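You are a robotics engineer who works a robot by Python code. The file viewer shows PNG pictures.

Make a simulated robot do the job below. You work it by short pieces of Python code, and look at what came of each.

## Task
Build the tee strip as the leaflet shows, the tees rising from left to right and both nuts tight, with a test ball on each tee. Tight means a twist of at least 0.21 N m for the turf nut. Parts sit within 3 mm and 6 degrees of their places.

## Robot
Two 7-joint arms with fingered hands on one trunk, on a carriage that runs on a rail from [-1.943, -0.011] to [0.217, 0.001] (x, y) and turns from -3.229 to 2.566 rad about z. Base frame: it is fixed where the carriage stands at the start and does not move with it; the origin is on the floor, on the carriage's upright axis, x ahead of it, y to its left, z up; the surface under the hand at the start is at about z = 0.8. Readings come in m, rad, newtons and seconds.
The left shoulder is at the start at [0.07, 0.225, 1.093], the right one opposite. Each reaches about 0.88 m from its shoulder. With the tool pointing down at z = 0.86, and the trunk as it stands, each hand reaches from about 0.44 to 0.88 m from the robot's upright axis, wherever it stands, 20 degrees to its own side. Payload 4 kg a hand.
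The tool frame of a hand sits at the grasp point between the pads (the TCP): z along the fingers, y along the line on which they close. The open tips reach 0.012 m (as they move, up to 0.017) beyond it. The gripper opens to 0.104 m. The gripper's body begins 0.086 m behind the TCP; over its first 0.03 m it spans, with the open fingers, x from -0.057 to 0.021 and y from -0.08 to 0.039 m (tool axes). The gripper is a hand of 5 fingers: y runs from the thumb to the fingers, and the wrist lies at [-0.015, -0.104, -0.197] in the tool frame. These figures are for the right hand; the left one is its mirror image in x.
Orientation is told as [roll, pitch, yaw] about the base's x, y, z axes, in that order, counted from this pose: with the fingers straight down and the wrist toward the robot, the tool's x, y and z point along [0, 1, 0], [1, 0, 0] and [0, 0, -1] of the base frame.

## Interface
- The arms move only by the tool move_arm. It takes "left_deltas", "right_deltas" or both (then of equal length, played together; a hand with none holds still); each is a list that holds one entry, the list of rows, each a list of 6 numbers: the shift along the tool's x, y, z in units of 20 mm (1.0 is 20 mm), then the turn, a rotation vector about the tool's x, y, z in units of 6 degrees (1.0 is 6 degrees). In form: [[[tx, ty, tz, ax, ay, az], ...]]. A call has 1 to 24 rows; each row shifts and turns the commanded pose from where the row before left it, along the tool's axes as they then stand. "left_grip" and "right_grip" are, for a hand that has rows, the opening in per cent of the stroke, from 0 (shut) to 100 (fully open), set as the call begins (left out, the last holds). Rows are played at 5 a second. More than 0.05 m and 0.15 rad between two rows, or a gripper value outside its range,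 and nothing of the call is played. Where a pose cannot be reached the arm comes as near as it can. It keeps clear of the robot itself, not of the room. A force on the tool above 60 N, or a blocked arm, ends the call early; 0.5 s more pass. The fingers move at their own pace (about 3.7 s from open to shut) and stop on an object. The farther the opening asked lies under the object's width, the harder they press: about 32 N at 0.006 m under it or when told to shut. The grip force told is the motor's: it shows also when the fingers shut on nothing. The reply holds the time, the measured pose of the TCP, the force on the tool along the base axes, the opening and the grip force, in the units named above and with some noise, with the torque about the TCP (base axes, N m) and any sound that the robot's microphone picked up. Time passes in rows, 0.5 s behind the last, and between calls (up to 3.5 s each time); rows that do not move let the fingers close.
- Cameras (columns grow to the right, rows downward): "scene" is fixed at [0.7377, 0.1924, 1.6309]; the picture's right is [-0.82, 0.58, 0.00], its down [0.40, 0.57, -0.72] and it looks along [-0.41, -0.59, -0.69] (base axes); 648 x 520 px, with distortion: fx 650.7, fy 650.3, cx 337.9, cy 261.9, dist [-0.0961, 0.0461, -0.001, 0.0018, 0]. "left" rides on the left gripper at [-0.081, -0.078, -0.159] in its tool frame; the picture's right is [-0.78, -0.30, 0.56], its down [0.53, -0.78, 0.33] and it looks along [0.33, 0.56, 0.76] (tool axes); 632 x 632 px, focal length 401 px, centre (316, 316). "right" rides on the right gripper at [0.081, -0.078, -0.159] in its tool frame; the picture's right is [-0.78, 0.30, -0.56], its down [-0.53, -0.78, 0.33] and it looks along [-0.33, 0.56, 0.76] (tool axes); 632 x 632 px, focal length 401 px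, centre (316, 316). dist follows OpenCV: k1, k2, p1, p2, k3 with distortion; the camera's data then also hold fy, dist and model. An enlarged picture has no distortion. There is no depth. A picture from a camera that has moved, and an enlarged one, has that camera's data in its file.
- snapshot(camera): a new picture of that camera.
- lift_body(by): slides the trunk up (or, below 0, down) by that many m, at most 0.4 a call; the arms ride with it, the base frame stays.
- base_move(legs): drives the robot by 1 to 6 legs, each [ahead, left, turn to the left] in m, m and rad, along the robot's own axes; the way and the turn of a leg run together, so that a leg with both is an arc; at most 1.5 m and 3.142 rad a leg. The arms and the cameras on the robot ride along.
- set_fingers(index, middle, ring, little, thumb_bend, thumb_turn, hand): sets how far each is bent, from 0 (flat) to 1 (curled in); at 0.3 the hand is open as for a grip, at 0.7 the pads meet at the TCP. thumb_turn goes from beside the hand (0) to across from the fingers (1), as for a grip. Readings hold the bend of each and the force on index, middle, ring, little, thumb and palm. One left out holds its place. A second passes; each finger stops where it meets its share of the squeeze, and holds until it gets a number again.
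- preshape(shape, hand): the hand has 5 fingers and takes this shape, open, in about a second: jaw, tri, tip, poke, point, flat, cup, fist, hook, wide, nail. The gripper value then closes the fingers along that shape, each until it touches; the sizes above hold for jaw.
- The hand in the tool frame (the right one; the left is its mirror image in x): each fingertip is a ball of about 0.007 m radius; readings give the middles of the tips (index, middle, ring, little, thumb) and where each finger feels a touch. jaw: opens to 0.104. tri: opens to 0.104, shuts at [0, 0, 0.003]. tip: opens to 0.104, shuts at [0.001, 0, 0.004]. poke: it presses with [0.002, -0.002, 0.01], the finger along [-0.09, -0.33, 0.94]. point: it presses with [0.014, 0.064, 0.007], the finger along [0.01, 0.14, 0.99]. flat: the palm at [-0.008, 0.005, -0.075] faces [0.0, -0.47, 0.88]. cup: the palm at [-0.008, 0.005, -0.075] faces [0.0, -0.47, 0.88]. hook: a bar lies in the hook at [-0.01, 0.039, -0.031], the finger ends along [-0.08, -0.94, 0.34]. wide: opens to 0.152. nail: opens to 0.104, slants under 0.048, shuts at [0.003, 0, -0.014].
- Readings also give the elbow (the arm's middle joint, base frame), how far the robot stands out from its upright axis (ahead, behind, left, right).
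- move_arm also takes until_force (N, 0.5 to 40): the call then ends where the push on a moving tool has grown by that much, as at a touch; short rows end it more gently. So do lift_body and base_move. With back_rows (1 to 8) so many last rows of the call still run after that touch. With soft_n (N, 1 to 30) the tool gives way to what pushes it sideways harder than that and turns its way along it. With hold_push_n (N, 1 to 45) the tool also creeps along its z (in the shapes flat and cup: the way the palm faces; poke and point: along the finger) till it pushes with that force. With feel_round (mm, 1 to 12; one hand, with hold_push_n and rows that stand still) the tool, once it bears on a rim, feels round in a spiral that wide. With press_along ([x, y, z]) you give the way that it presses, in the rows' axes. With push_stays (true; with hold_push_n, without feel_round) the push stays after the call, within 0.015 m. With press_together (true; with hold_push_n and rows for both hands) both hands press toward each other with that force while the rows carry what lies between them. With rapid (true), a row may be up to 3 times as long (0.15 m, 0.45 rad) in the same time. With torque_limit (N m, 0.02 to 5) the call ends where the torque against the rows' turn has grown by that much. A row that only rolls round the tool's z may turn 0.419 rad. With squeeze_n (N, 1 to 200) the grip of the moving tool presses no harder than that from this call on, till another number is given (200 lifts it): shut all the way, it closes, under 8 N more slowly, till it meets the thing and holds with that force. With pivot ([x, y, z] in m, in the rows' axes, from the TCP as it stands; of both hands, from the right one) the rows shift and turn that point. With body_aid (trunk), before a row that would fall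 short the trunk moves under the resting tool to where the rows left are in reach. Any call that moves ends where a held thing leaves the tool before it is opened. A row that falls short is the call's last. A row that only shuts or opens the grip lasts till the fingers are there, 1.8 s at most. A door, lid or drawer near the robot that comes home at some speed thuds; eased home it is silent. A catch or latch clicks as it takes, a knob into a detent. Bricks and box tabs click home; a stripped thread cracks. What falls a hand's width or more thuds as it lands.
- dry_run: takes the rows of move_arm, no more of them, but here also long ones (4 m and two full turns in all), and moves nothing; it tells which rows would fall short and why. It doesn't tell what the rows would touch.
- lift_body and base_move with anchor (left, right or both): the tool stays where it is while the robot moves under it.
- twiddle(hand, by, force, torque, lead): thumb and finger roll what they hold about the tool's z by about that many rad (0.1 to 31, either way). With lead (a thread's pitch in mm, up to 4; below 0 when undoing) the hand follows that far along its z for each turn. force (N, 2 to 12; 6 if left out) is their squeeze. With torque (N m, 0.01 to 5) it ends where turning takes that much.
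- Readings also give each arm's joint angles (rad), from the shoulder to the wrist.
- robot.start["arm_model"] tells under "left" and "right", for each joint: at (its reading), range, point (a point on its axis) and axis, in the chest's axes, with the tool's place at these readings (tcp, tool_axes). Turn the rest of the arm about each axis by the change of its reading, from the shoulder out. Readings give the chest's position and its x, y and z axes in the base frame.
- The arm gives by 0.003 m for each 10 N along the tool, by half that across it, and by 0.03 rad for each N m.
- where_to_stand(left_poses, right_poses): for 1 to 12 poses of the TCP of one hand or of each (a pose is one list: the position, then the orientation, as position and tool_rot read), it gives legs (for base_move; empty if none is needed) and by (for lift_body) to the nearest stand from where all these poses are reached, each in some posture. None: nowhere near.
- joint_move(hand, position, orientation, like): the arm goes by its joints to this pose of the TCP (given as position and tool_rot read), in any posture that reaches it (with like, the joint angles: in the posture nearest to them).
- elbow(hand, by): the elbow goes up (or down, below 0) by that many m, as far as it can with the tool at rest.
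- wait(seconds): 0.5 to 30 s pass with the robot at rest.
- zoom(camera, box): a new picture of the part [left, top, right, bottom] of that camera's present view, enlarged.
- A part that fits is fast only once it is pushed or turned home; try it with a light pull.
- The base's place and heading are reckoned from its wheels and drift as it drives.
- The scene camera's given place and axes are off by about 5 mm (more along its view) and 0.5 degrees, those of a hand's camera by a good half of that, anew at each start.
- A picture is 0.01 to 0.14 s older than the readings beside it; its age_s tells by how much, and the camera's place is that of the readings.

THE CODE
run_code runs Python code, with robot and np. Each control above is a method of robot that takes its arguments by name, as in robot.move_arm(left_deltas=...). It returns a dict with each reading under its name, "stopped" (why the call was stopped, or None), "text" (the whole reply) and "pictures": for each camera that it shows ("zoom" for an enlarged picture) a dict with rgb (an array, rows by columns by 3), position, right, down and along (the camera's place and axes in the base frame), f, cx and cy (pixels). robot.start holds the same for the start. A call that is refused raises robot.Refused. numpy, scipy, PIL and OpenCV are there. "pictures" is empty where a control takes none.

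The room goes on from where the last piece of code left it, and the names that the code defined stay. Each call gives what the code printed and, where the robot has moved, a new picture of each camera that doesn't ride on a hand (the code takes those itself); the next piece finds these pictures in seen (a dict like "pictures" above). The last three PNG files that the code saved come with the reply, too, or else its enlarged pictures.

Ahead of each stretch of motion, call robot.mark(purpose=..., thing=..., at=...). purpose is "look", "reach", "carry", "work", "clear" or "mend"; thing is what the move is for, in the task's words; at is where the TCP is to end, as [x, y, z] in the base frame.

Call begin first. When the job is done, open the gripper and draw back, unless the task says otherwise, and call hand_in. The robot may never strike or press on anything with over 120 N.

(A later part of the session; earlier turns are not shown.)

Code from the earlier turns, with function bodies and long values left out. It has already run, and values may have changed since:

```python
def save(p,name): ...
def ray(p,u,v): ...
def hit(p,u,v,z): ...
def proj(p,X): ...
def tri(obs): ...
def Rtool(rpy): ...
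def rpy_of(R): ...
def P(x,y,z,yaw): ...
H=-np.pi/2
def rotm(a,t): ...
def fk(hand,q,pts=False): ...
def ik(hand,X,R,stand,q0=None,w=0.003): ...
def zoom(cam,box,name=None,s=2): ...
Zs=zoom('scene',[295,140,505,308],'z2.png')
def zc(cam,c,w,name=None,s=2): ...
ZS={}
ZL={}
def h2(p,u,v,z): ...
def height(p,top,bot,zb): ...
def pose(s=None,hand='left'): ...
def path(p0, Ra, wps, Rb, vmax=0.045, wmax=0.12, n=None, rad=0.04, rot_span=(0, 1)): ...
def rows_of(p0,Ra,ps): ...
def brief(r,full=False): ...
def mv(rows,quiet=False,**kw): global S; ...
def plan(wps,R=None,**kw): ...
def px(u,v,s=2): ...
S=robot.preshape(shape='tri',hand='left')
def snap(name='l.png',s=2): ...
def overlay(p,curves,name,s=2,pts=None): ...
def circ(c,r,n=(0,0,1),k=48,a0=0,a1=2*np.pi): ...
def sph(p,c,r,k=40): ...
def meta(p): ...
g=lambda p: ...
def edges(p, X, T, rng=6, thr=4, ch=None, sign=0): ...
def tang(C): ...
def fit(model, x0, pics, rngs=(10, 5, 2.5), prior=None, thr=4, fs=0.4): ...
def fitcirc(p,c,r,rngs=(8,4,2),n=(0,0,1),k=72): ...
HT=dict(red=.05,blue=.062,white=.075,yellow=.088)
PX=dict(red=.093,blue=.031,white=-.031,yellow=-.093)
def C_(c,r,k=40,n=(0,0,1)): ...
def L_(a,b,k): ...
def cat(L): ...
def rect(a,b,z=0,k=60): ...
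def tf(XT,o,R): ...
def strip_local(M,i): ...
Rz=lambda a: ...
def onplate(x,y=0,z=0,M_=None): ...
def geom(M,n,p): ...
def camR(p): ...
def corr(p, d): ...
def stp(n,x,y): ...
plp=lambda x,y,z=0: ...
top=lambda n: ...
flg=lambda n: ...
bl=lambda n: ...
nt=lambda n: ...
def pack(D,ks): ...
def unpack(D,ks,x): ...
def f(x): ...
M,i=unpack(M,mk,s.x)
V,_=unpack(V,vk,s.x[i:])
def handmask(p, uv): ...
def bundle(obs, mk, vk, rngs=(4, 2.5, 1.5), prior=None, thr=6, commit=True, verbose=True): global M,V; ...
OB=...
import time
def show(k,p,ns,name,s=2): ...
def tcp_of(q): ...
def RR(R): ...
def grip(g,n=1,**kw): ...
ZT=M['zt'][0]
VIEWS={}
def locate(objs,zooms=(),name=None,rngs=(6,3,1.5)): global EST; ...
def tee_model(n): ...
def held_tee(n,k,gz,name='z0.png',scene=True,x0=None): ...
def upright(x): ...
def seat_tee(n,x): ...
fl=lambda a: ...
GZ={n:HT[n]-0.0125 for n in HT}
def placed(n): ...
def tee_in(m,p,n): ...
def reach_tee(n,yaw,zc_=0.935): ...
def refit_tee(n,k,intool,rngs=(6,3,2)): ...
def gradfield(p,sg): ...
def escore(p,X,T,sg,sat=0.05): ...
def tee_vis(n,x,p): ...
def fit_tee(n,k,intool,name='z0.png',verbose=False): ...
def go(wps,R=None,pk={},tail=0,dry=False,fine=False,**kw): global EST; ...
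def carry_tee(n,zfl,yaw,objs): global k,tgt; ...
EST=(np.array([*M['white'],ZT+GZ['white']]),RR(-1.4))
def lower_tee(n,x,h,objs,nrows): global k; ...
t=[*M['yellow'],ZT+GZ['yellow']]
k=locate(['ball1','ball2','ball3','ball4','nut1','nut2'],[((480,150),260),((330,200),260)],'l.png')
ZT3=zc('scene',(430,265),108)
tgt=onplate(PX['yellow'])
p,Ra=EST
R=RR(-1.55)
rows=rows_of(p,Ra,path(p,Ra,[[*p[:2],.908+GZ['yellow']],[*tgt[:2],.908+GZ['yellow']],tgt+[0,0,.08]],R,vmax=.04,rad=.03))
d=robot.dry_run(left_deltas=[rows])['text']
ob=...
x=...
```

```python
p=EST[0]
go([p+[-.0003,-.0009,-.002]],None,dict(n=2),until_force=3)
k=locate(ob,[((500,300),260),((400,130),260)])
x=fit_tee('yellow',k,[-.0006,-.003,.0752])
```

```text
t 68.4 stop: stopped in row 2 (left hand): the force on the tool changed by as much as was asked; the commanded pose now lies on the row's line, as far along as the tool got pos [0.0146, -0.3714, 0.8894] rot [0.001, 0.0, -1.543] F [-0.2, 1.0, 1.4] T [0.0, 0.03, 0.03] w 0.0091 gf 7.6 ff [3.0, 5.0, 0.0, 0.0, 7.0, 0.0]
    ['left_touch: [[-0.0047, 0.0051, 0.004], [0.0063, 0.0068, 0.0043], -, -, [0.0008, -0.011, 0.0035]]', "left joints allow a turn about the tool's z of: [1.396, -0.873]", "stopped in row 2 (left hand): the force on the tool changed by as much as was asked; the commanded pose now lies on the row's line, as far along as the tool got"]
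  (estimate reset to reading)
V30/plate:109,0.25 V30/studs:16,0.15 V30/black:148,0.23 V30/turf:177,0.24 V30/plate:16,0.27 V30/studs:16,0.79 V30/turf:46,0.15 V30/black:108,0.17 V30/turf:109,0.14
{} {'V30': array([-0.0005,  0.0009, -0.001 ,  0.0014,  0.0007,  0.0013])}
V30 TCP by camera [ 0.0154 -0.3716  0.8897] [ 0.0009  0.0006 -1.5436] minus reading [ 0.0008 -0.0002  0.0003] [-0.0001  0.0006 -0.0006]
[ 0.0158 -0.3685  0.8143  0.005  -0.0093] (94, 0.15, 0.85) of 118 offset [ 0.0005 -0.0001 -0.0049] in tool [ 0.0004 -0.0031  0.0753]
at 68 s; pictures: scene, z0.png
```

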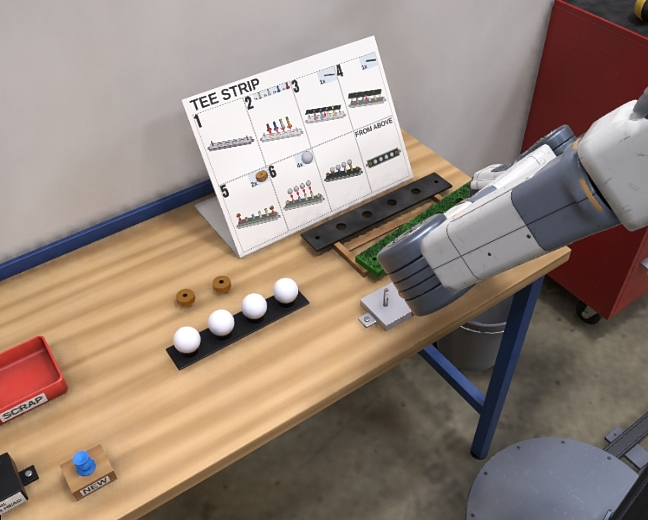

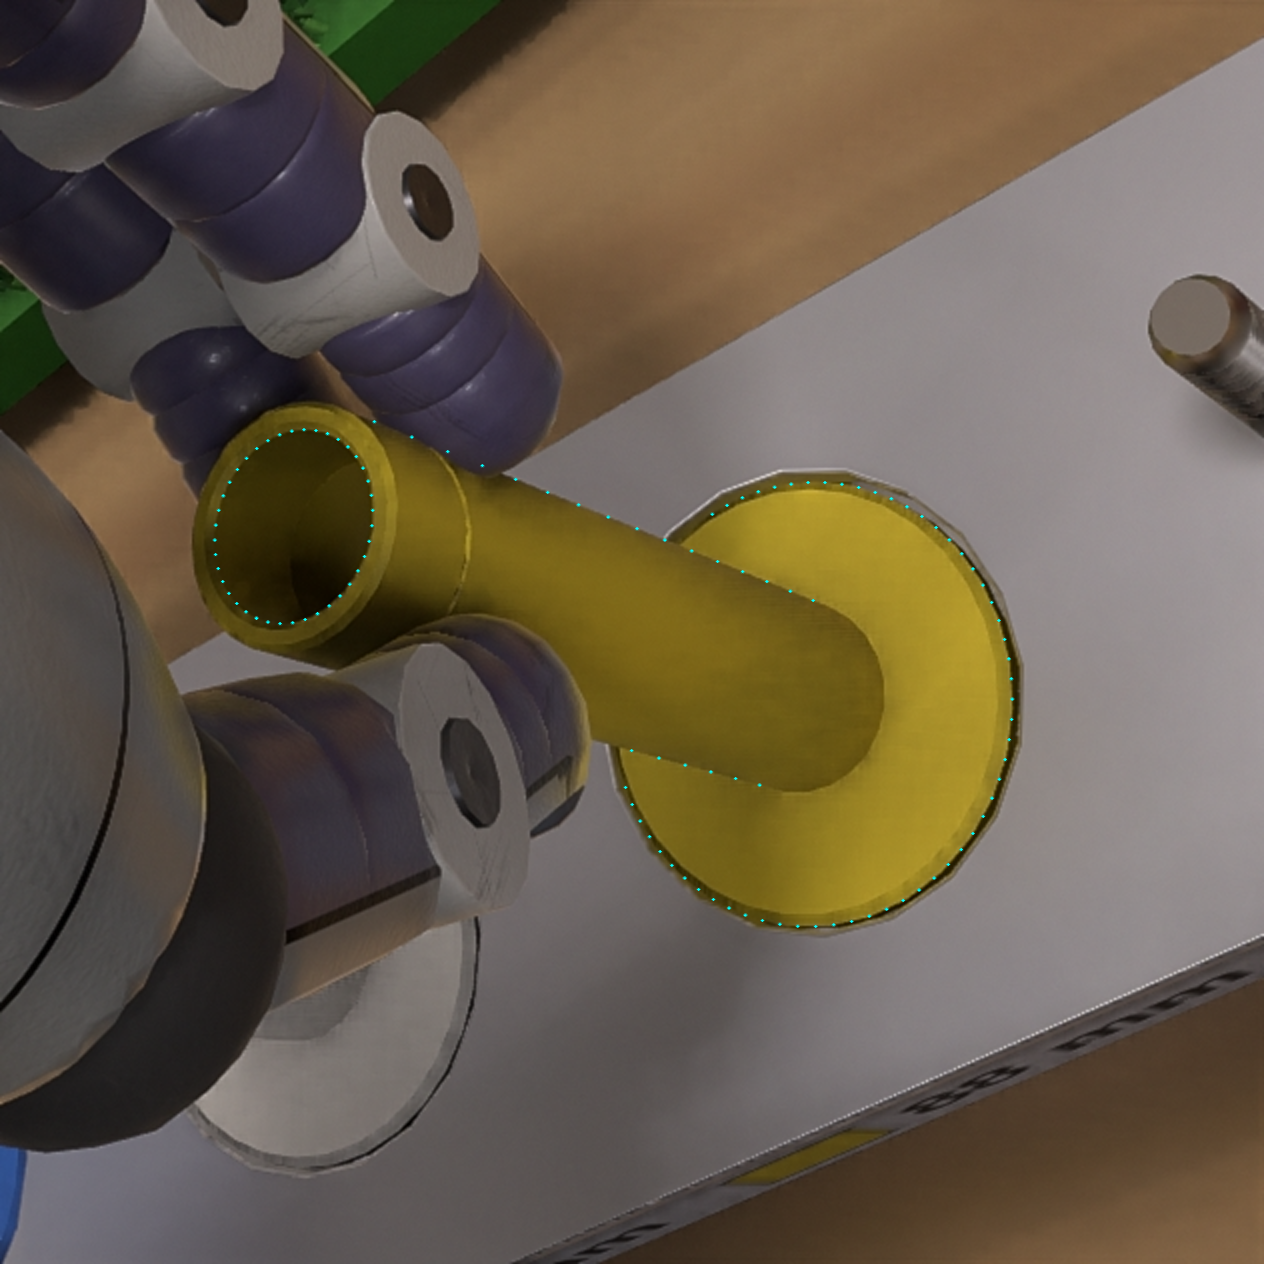

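```python
csc=lambda p:corr(p,V['sc'])
q=csc(Zs)
print('leaflet bottom',h2(q,0,577,ZT),h2(q,724,242,ZT))
# rack long bar: far and near top edges seen from the scene and the first left view
qL=corr(ZL['strips'],V['L1'])
for hgt in (.004,.006,.008,.010): print(hgt,h2(qL,800,520,ZT+hgt),h2(qL,800,573,ZT+hgt),h2(q,310,665,ZT+hgt),h2(q,560,540,ZT+hgt))
def stripcurves(n,ths):
    z=ZT+M['hb' if n=='black' else 'ht'][0]
    return [tf(cat(rect(*M['sl'],-t,150)),[*M[n][:2],z],Rz(M[n][2]))[0] for t in ths]
overlay(csc(ZS['blackL']),stripcurves('black',[0,.005])+stripcurves('turf',[0,.013]),'z0.png')
pz=zc('left',(400,200),200)
overlay(corr(pz,V[k]),stripcurves('black',[0,.005])+stripcurves('turf',[0,.013]),'z1.png')
```

```text
leaflet bottom [ 0.2734 -0.6274  0.803 ] [-0.0247 -0.6292  0.803 ]
0.004 [ 0.1205 -0.5334  0.807 ] [ 0.1236 -0.5228  0.807 ] [ 0.2199 -0.5343  0.807 ] [ 0.1215 -0.5356  0.807 ]
0.006 [ 0.1203 -0.5335  0.809 ] [ 0.1234 -0.5229  0.809 ] [ 0.2212 -0.5326  0.809 ] [ 0.123  -0.5339  0.809 ]
0.008 [ 0.1201 -0.5335  0.811 ] [ 0.1233 -0.523   0.811 ] [ 0.2224 -0.5308  0.811 ] [ 0.1245 -0.5321  0.811 ]
0.01 [ 0.1199 -0.5336  0.813 ] [ 0.1231 -0.5231  0.813 ] [ 0.2237 -0.5291  0.813 ] [ 0.126  -0.5304  0.813 ]
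at 68 s; pictures: z0.png, z1.png
```

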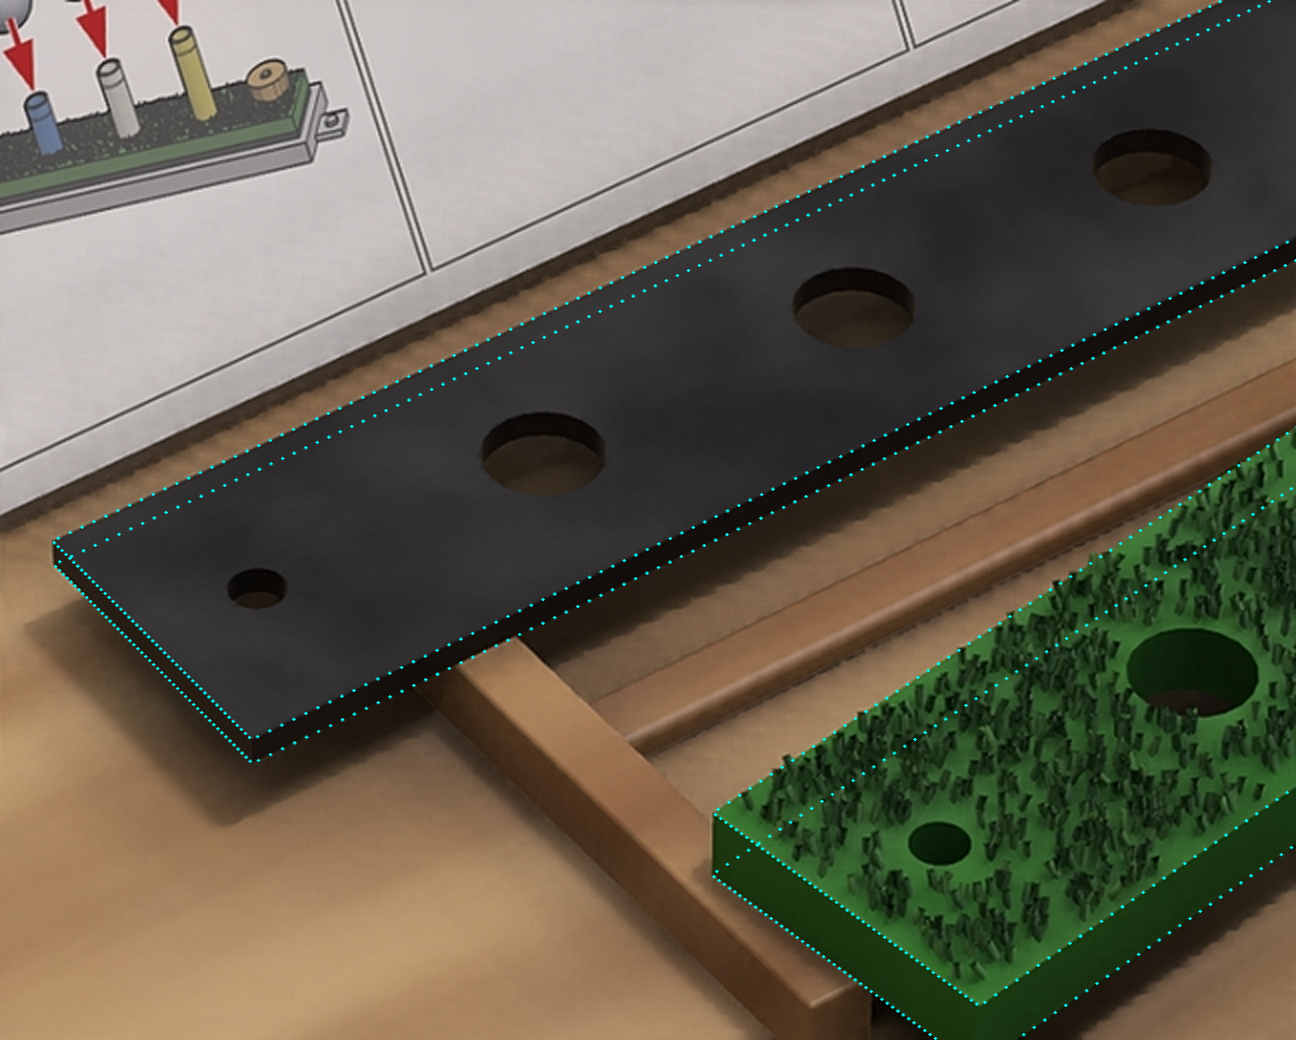

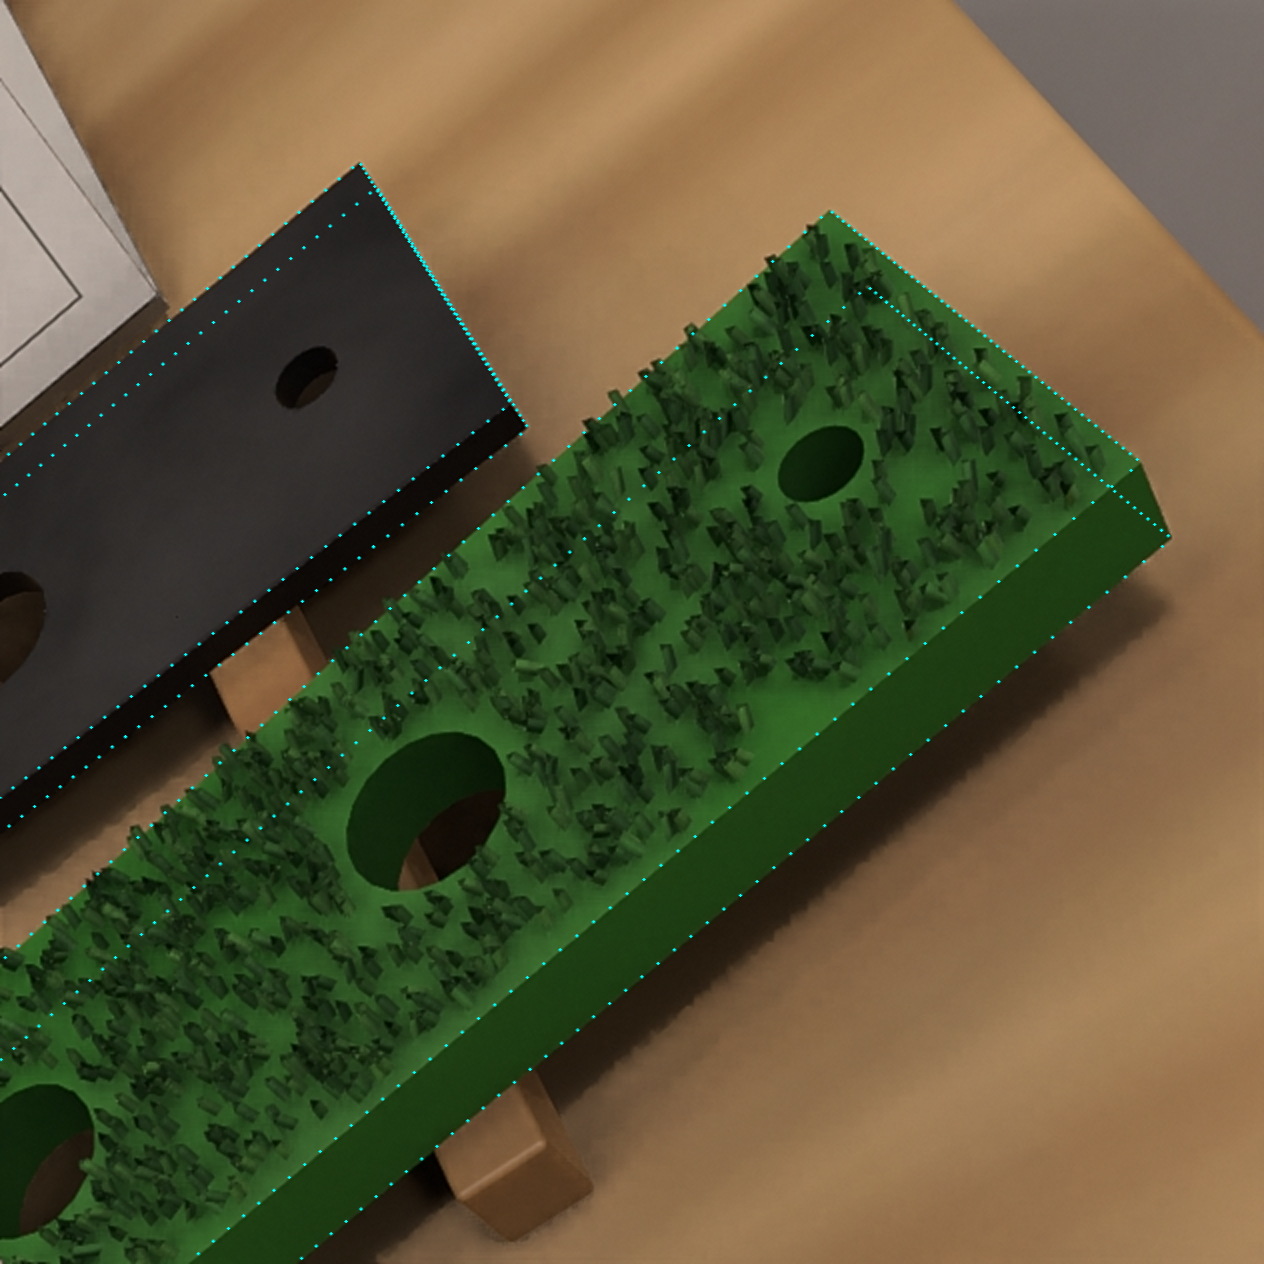

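```python
robot.mark(purpose="clear",thing="yellow tee",at=fl(EST[0]))
grip(36);placed('yellow')
gb=np.array([*M['black'][:2],0.8232]);yb=H+M['black'][2]
robot.mark(purpose="reach",thing="black strip",at=fl(gb))
go([[*EST[0][:2],.945],[gb[0]-.01,gb[1]+.03,.93],[*gb[:2],.875]],yb,dict(vmax=0.035,rad=0.025),fine=True,left_grip=70)
S=robot.preshape(shape='jaw',hand='left');brief(S,True)
k=locate(['black','turf'],[((480,330),290)],'l.png')
```

```text
t 70.0 stop: None pos [0.0158, -0.3729, 0.8877] rot [0.001, 0.0, -1.543] F [-0.1, -0.7, 0.4] T [-0.02, -0.01, 0.03] w 0.0365 gf 0.1 ff [0.0, 0.1, 0.1, 0.0, 0.1, 0.0]
    ['left_mean force: [0.0, 0.03, 0.55]', 'right_mean force: [0.0, 0.02, -0.1]', "left joints allow a turn about the tool's z of: [1.396, -0.873]"]
t 73.1 stop: None pos [0.1095, -0.5735, 0.8733] rot [-0.001, 0.004, -1.572] F [0.8, 0.0, 0.6] T [-0.01, 0.0, 0.0] w 0.0741 gf 0.0 ff [0.1, 0.0, 0.0, 0.0, 0.0, 0.1]
    ["left joints allow a turn about the tool's z of: [0.698, -1.222]"]
t 74.0 stop: None pos [0.1094, -0.5736, 0.8731] rot [-0.001, 0.004, -1.573] F [0.2, -0.1, -0.3] T [0.0, -0.02, 0.01] w 0.0967 gf 0.1 ff [0.0, 0.1, 0.0, 0.0, 0.1, 0.0]
   q [0.895, 0.166, -1.443, 1.267, 0.37, -0.993, 1.052] elbow [0.3463, -0.2516, 1.1453] tips [[-0.0061, 0.0583, 0.0034], [0.0106, 0.059, 0.0042], [0.028, 0.052, 0.0005], [0.0441, 0.0484, -0.0146], [0.0002, -0.0589, 0.0017]] chest [0.0003, 0.0005, 1.3532]
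V31/black:175,0.22 V31/turf:76,0.14 V31/black:105,0.38 V31/turf:7,0.75
{} {'V31': array([-0.0012,  0.001 , -0.0005, -0.0007,  0.0004,  0.0026])}
V31 TCP by camera [ 0.108  -0.5737  0.8741] [ 0.      0.0014 -1.5704] minus reading [-0.0014 -0.0001  0.001 ] [ 0.001  -0.0026  0.0026]
at 75 s; pictures: scene, l.png
```

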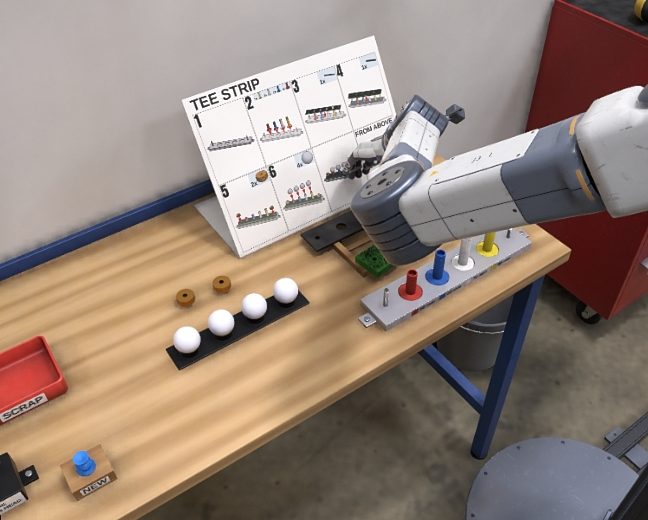

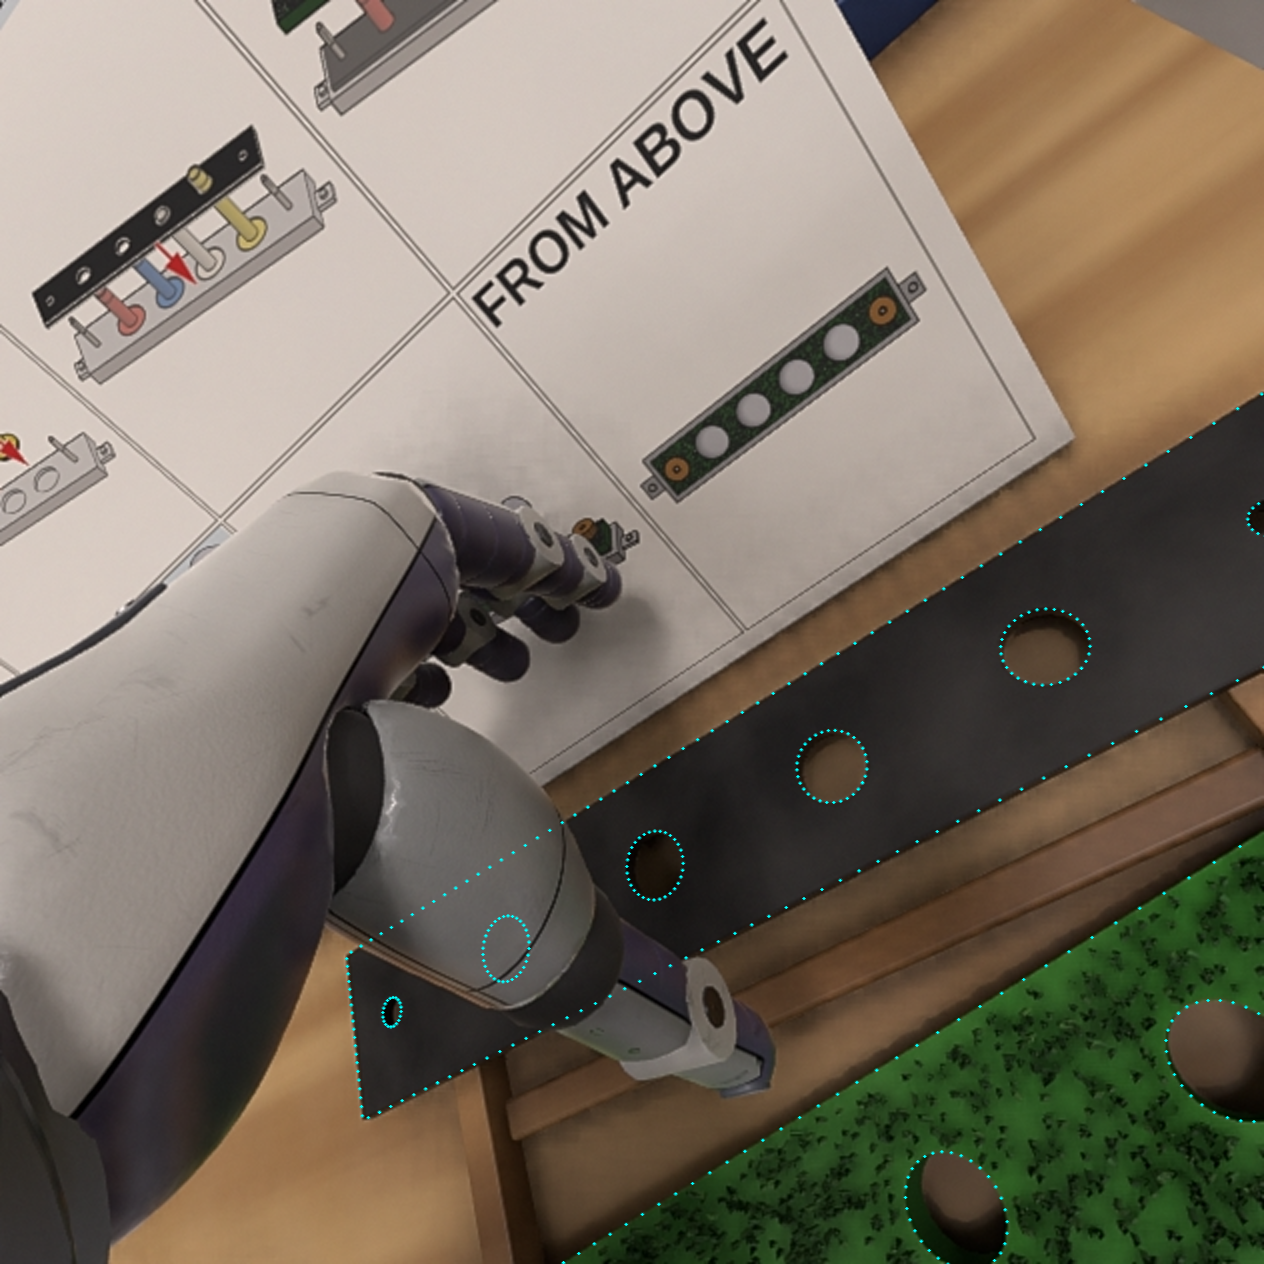

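```python
ZT4a=zc('scene',(415,280),108);ZT4b=zc('scene',(480,255),108,'z1.png')
pf=zc('scene',(370,160),108)
tips=np.array(S['left_fingertips'])@EST[1].T+EST[0]
overlay(csc(pf),[sph(csc(pf),t,.007) for t in tips],'z0.png')
IN=['in_'+n for n in HT]
OB2=[o for o in OB if o[0]!='L1']+[('sc',ZT3,IN[:3]),('sc',ZT4a,IN[:2])]
use=['V12','V15','V22','V23','V27','V31']
for v in use: OB2+=VIEWS[v][0]
OB2+=[('V22',VIEWS['V22'][0][0][1],['in_red','studs']),('V22',VIEWS['V22'][0][1][1],['in_red','studs']),('V27',VIEWS['V27'][0][0][1],['in_red','in_blue'])]
t0=time.time();Mold=dict(M);Vold=dict(V)
bundle(OB2,['plate','black','turf','hp','hb','ht','pl','hs','dp','rp']+IN[:3],['sc','L2']+use,rngs=(3,1.5));print(time.time()-t0)
for n in list(HT)[:3]: print(n,M['in_'+n]-onplate(PX[n])[:2])
print(tcp_of(corr(VIEWS['V31'][0][0][1],V['V31']))[0])
```

```text
sc/plate:83,0.37 sc/studs:18,0.24 sc/pk_red:48,0.23 sc/pk_blue:46,0.18 sc/plate:91,0.20 sc/studs:19,0.40 sc/pk_white:41,0.35 sc/pk_yellow:43,0.26 sc/black:203,0.11 sc/black:174,0.12 sc/turf:201,0.11 sc/turf:210,0.16 sc/red:73,0.10 sc/white:73,0.09 sc/yellow:73,0.11 sc/blue:71,0.11 sc/nut1:60,0.11 sc/nut2:61,0.13 sc/ball1:40,0.14 sc/ball2:40,0.16 sc/ball3:40,0.11 sc/ball4:40,0.08 L2/yellow:15,0.12 L2/red:66,0.18 L2/white:70,0.15 L2/ball3:37,0.08 L2/ball4:40,0.10 L2/nut1:62,0.18 L2/nut2:60,0.16 L2/black:73,0.10 L2/turf:21,0.03 L2/plate:17,0.80 sc/in_red:72,0.09 sc/in_blue:72,0.07 sc/in_white:63,0.12 sc/in_red:71,0.11 sc/in_blue:72,0.08 V12/plate:62,0.43 V12/black:194,0.30 V12/turf:205,0.27 V12/pk_blue:46,0.19 V12/pk_white:27,0.20 V12/plate:27,0.07 V12/turf:63,0.11 V12/pk_blue:44,0.37 V12/pk_white:24,0.44 V12/black:145,0.10 V12/turf:104,0.15 V15/plate:80,0.34 V15/black:219,0.33 V15/turf:231,0.27 V15/pk_white:48,0.22 V15/pk_yellow:31,0.21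 V15/plate:29,0.09 V15/turf:59,0.13 V15/pk_white:41,0.35 V15/pk_yellow:25,0.40 V15/black:176,0.12 V15/turf:107,0.13 V22/plate:50,0.26 V22/black:105,0.24 V22/turf:95,0.25 V22/ball3:6,1.10 V22/ball4:39,0.23 V22/nut1:48,0.09 V22/nut2:61,0.19 V22/plate:48,0.15 V22/plate:15,0.09 V22/black:80,0.27 V22/turf:53,0.06 V22/ball4:16,0.13 V23/plate:103,0.21 V23/studs:16,0.19 V23/black:195,0.28 V23/turf:243,0.26 V23/pk_yellow:48,0.21 V23/plate:39,0.09 V23/studs:18,0.13 V23/turf:54,0.17 V23/pk_yellow:42,0.45 V23/black:157,0.11 V23/turf:122,0.16 V27/plate:115,0.20 V27/studs:17,0.32 V27/black:161,0.27 V27/turf:189,0.27 V27/plate:36,0.14 V27/studs:18,0.35 V27/turf:66,0.11 V27/black:113,0.11 V27/turf:105,0.11 V31/black:175,0.22 V31/turf:77,0.16 V31/black:105,0.37 V31/turf:7,0.75 V22/in_red:71,0.24 V22/studs:17,0.22 V22/in_red:59,0.20 V22/studs:18,0.23 V27/in_red:44,0.32 V27/in_blue:31,0.20
{'plate': array([ 0.1082, -0.3682,  0.0023]), 'black': array([ 0.1088, -0.5732,  0.0027]), 'turf': array([ 0.0635, -0.4793,  0.1372]), 'hp': array([0.0161]), 'hb': array([0.0194]), 'ht': array([0.0275]), 'pl': array([0.1748, 0.0359]), 'hs': array([0.0394, 0.003 ]), 'dp': array([0.0047]), 'rp': array([0.0218]), 'in_red': array([ 0.2007, -0.3683]), 'in_blue': array([ 0.1385, -0.3687]), 'in_white': array([ 0.0775, -0.3686])} {'sc': array([ 0.0069, -0.003 ,  0.0101,  0.0024, -0.005 , -0.0009]), 'L2': array([ 0.0001, -0.001 ,  0.    , -0.0003, -0.0005, -0.0001]), 'V12': array([-0.0009,  0.0001, -0.0008,  0.0021, -0.0005, -0.0007]), 'V15': array([-0.0007,  0.0001, -0.0004,  0.0011, -0.    , -0.0011]), 'V22': array([ 0.0001, -0.0013,  0.0002,  0.0026, -0.0017,  0.0012]), 'V23': array([ 0.0007,  0.0006,  0.0001,  0.0001, -0.0006,  0.0004]), 'V27': array([ 0.0008,  0.0006, -0.0003, -0.0011, -0.0003,  0.0015]), 'V31':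 array([-0.0011,  0.001 , -0.0002, -0.0004,  0.0009,  0.0025])}
31.907514333724976
red [-0.0005 -0.0003]
blue [-0.0007 -0.0006]
white [ 0.0003 -0.0003]
[ 0.1081 -0.5737  0.8743]
at 78 s; pictures: z1.png, z0.png
```

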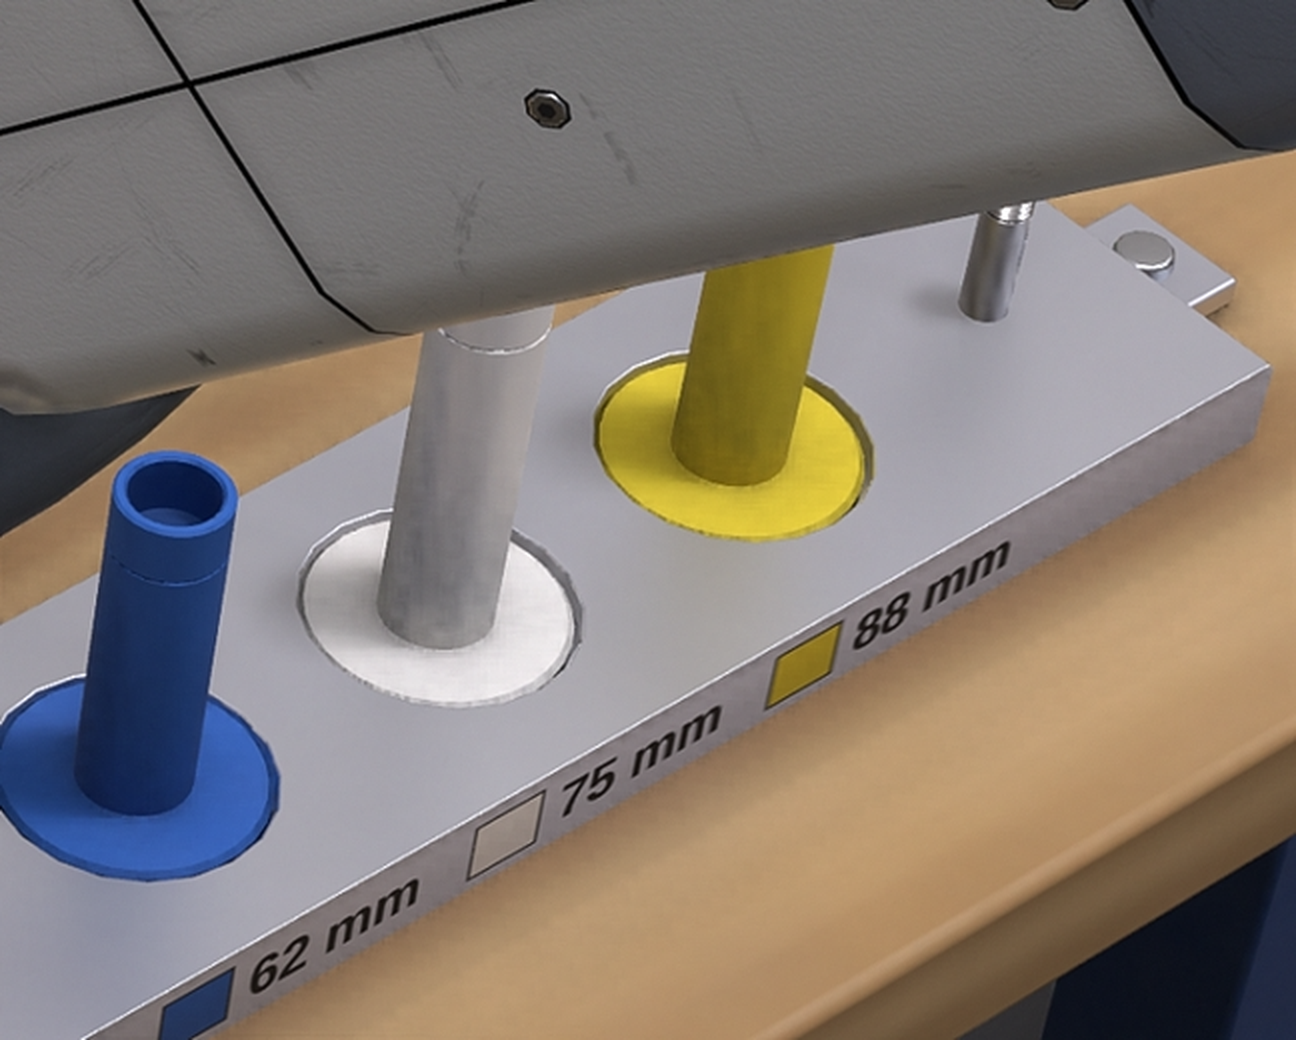

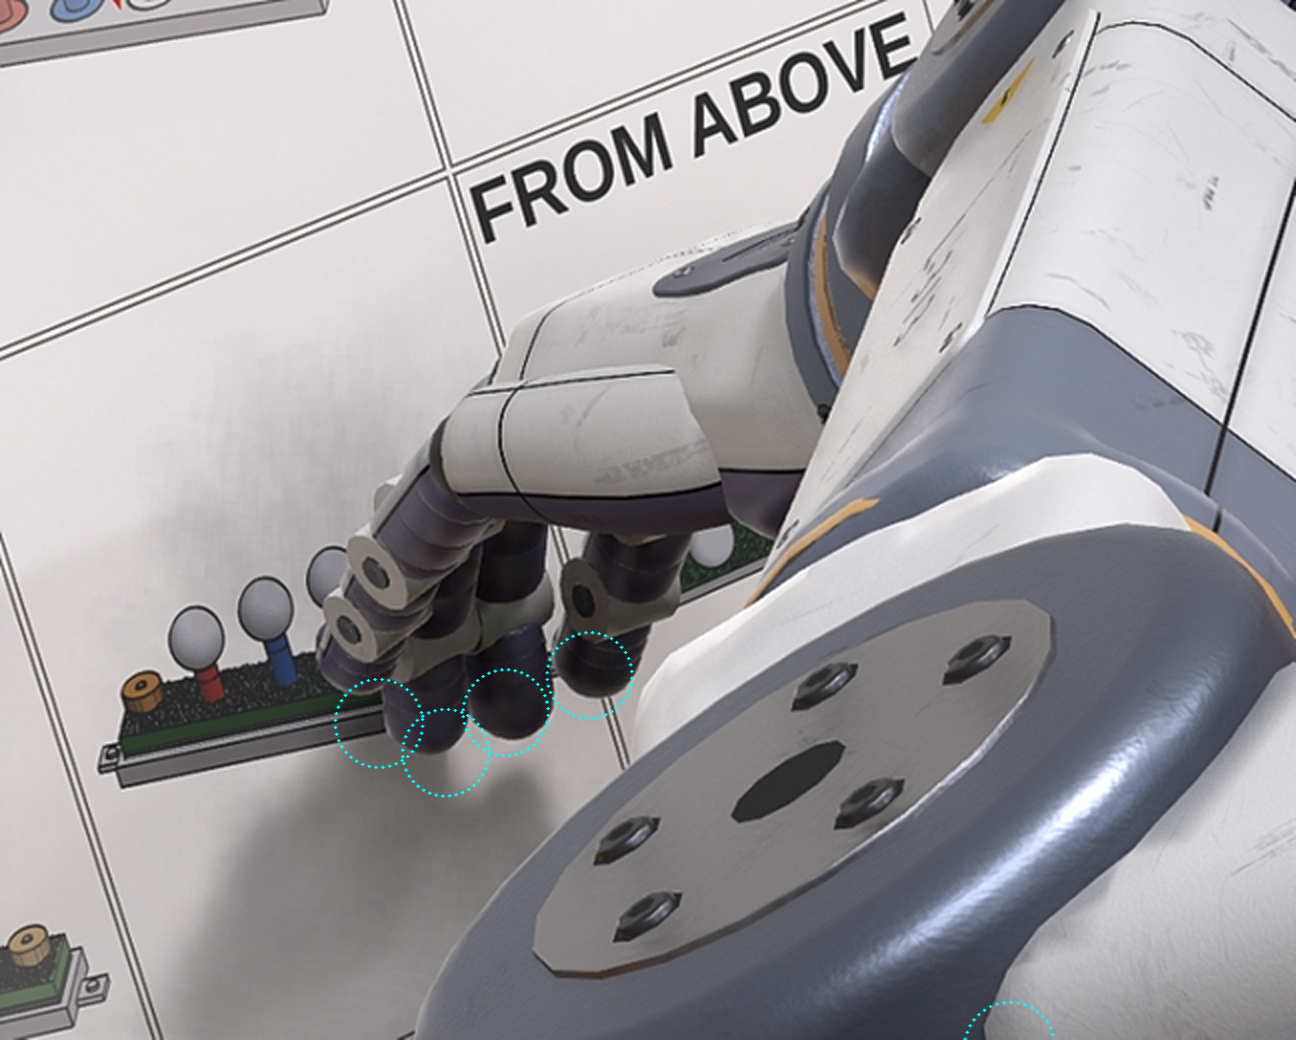

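```python
k=locate(['black','turf'],[((480,330),290),((540,540),180),((220,500),150)])
pl_=corr(zc('left',(275,305),110),V[k])
tips=np.array(robot.start['left_fingertips'])@EST[1].T+EST[0]
overlay(pl_,[sph(pl_,t,.007) for t in tips],'z0.png')
pf=csc(zc('scene',(357,163),54))
overlay(pf,[sph(pf,t,.007) for t in tips],'z1.png')
pt=corr(zc('left',(360,520),110),V[k]);overlay(pt,[sph(pt,t,.007) for t in tips],'z2.png')
```

```text
V32/black:180,0.25 V32/turf:75,0.56 V32/black:100,0.18 V32/turf:7,0.05 V32/turf:55,0.38 V32/black:49,0.13
{} {'V32': array([-0.0014,  0.0007, -0.0003,  0.0007, -0.0009,  0.0018])}
V32 TCP by camera [ 0.108  -0.5739  0.8743] [ 0.0014  0.0028 -1.5709] minus reading [-0.0014 -0.0003  0.0012] [ 0.0024 -0.0012  0.0021]
at 83 s; pictures: z0.png, z1.png, z2.png
```

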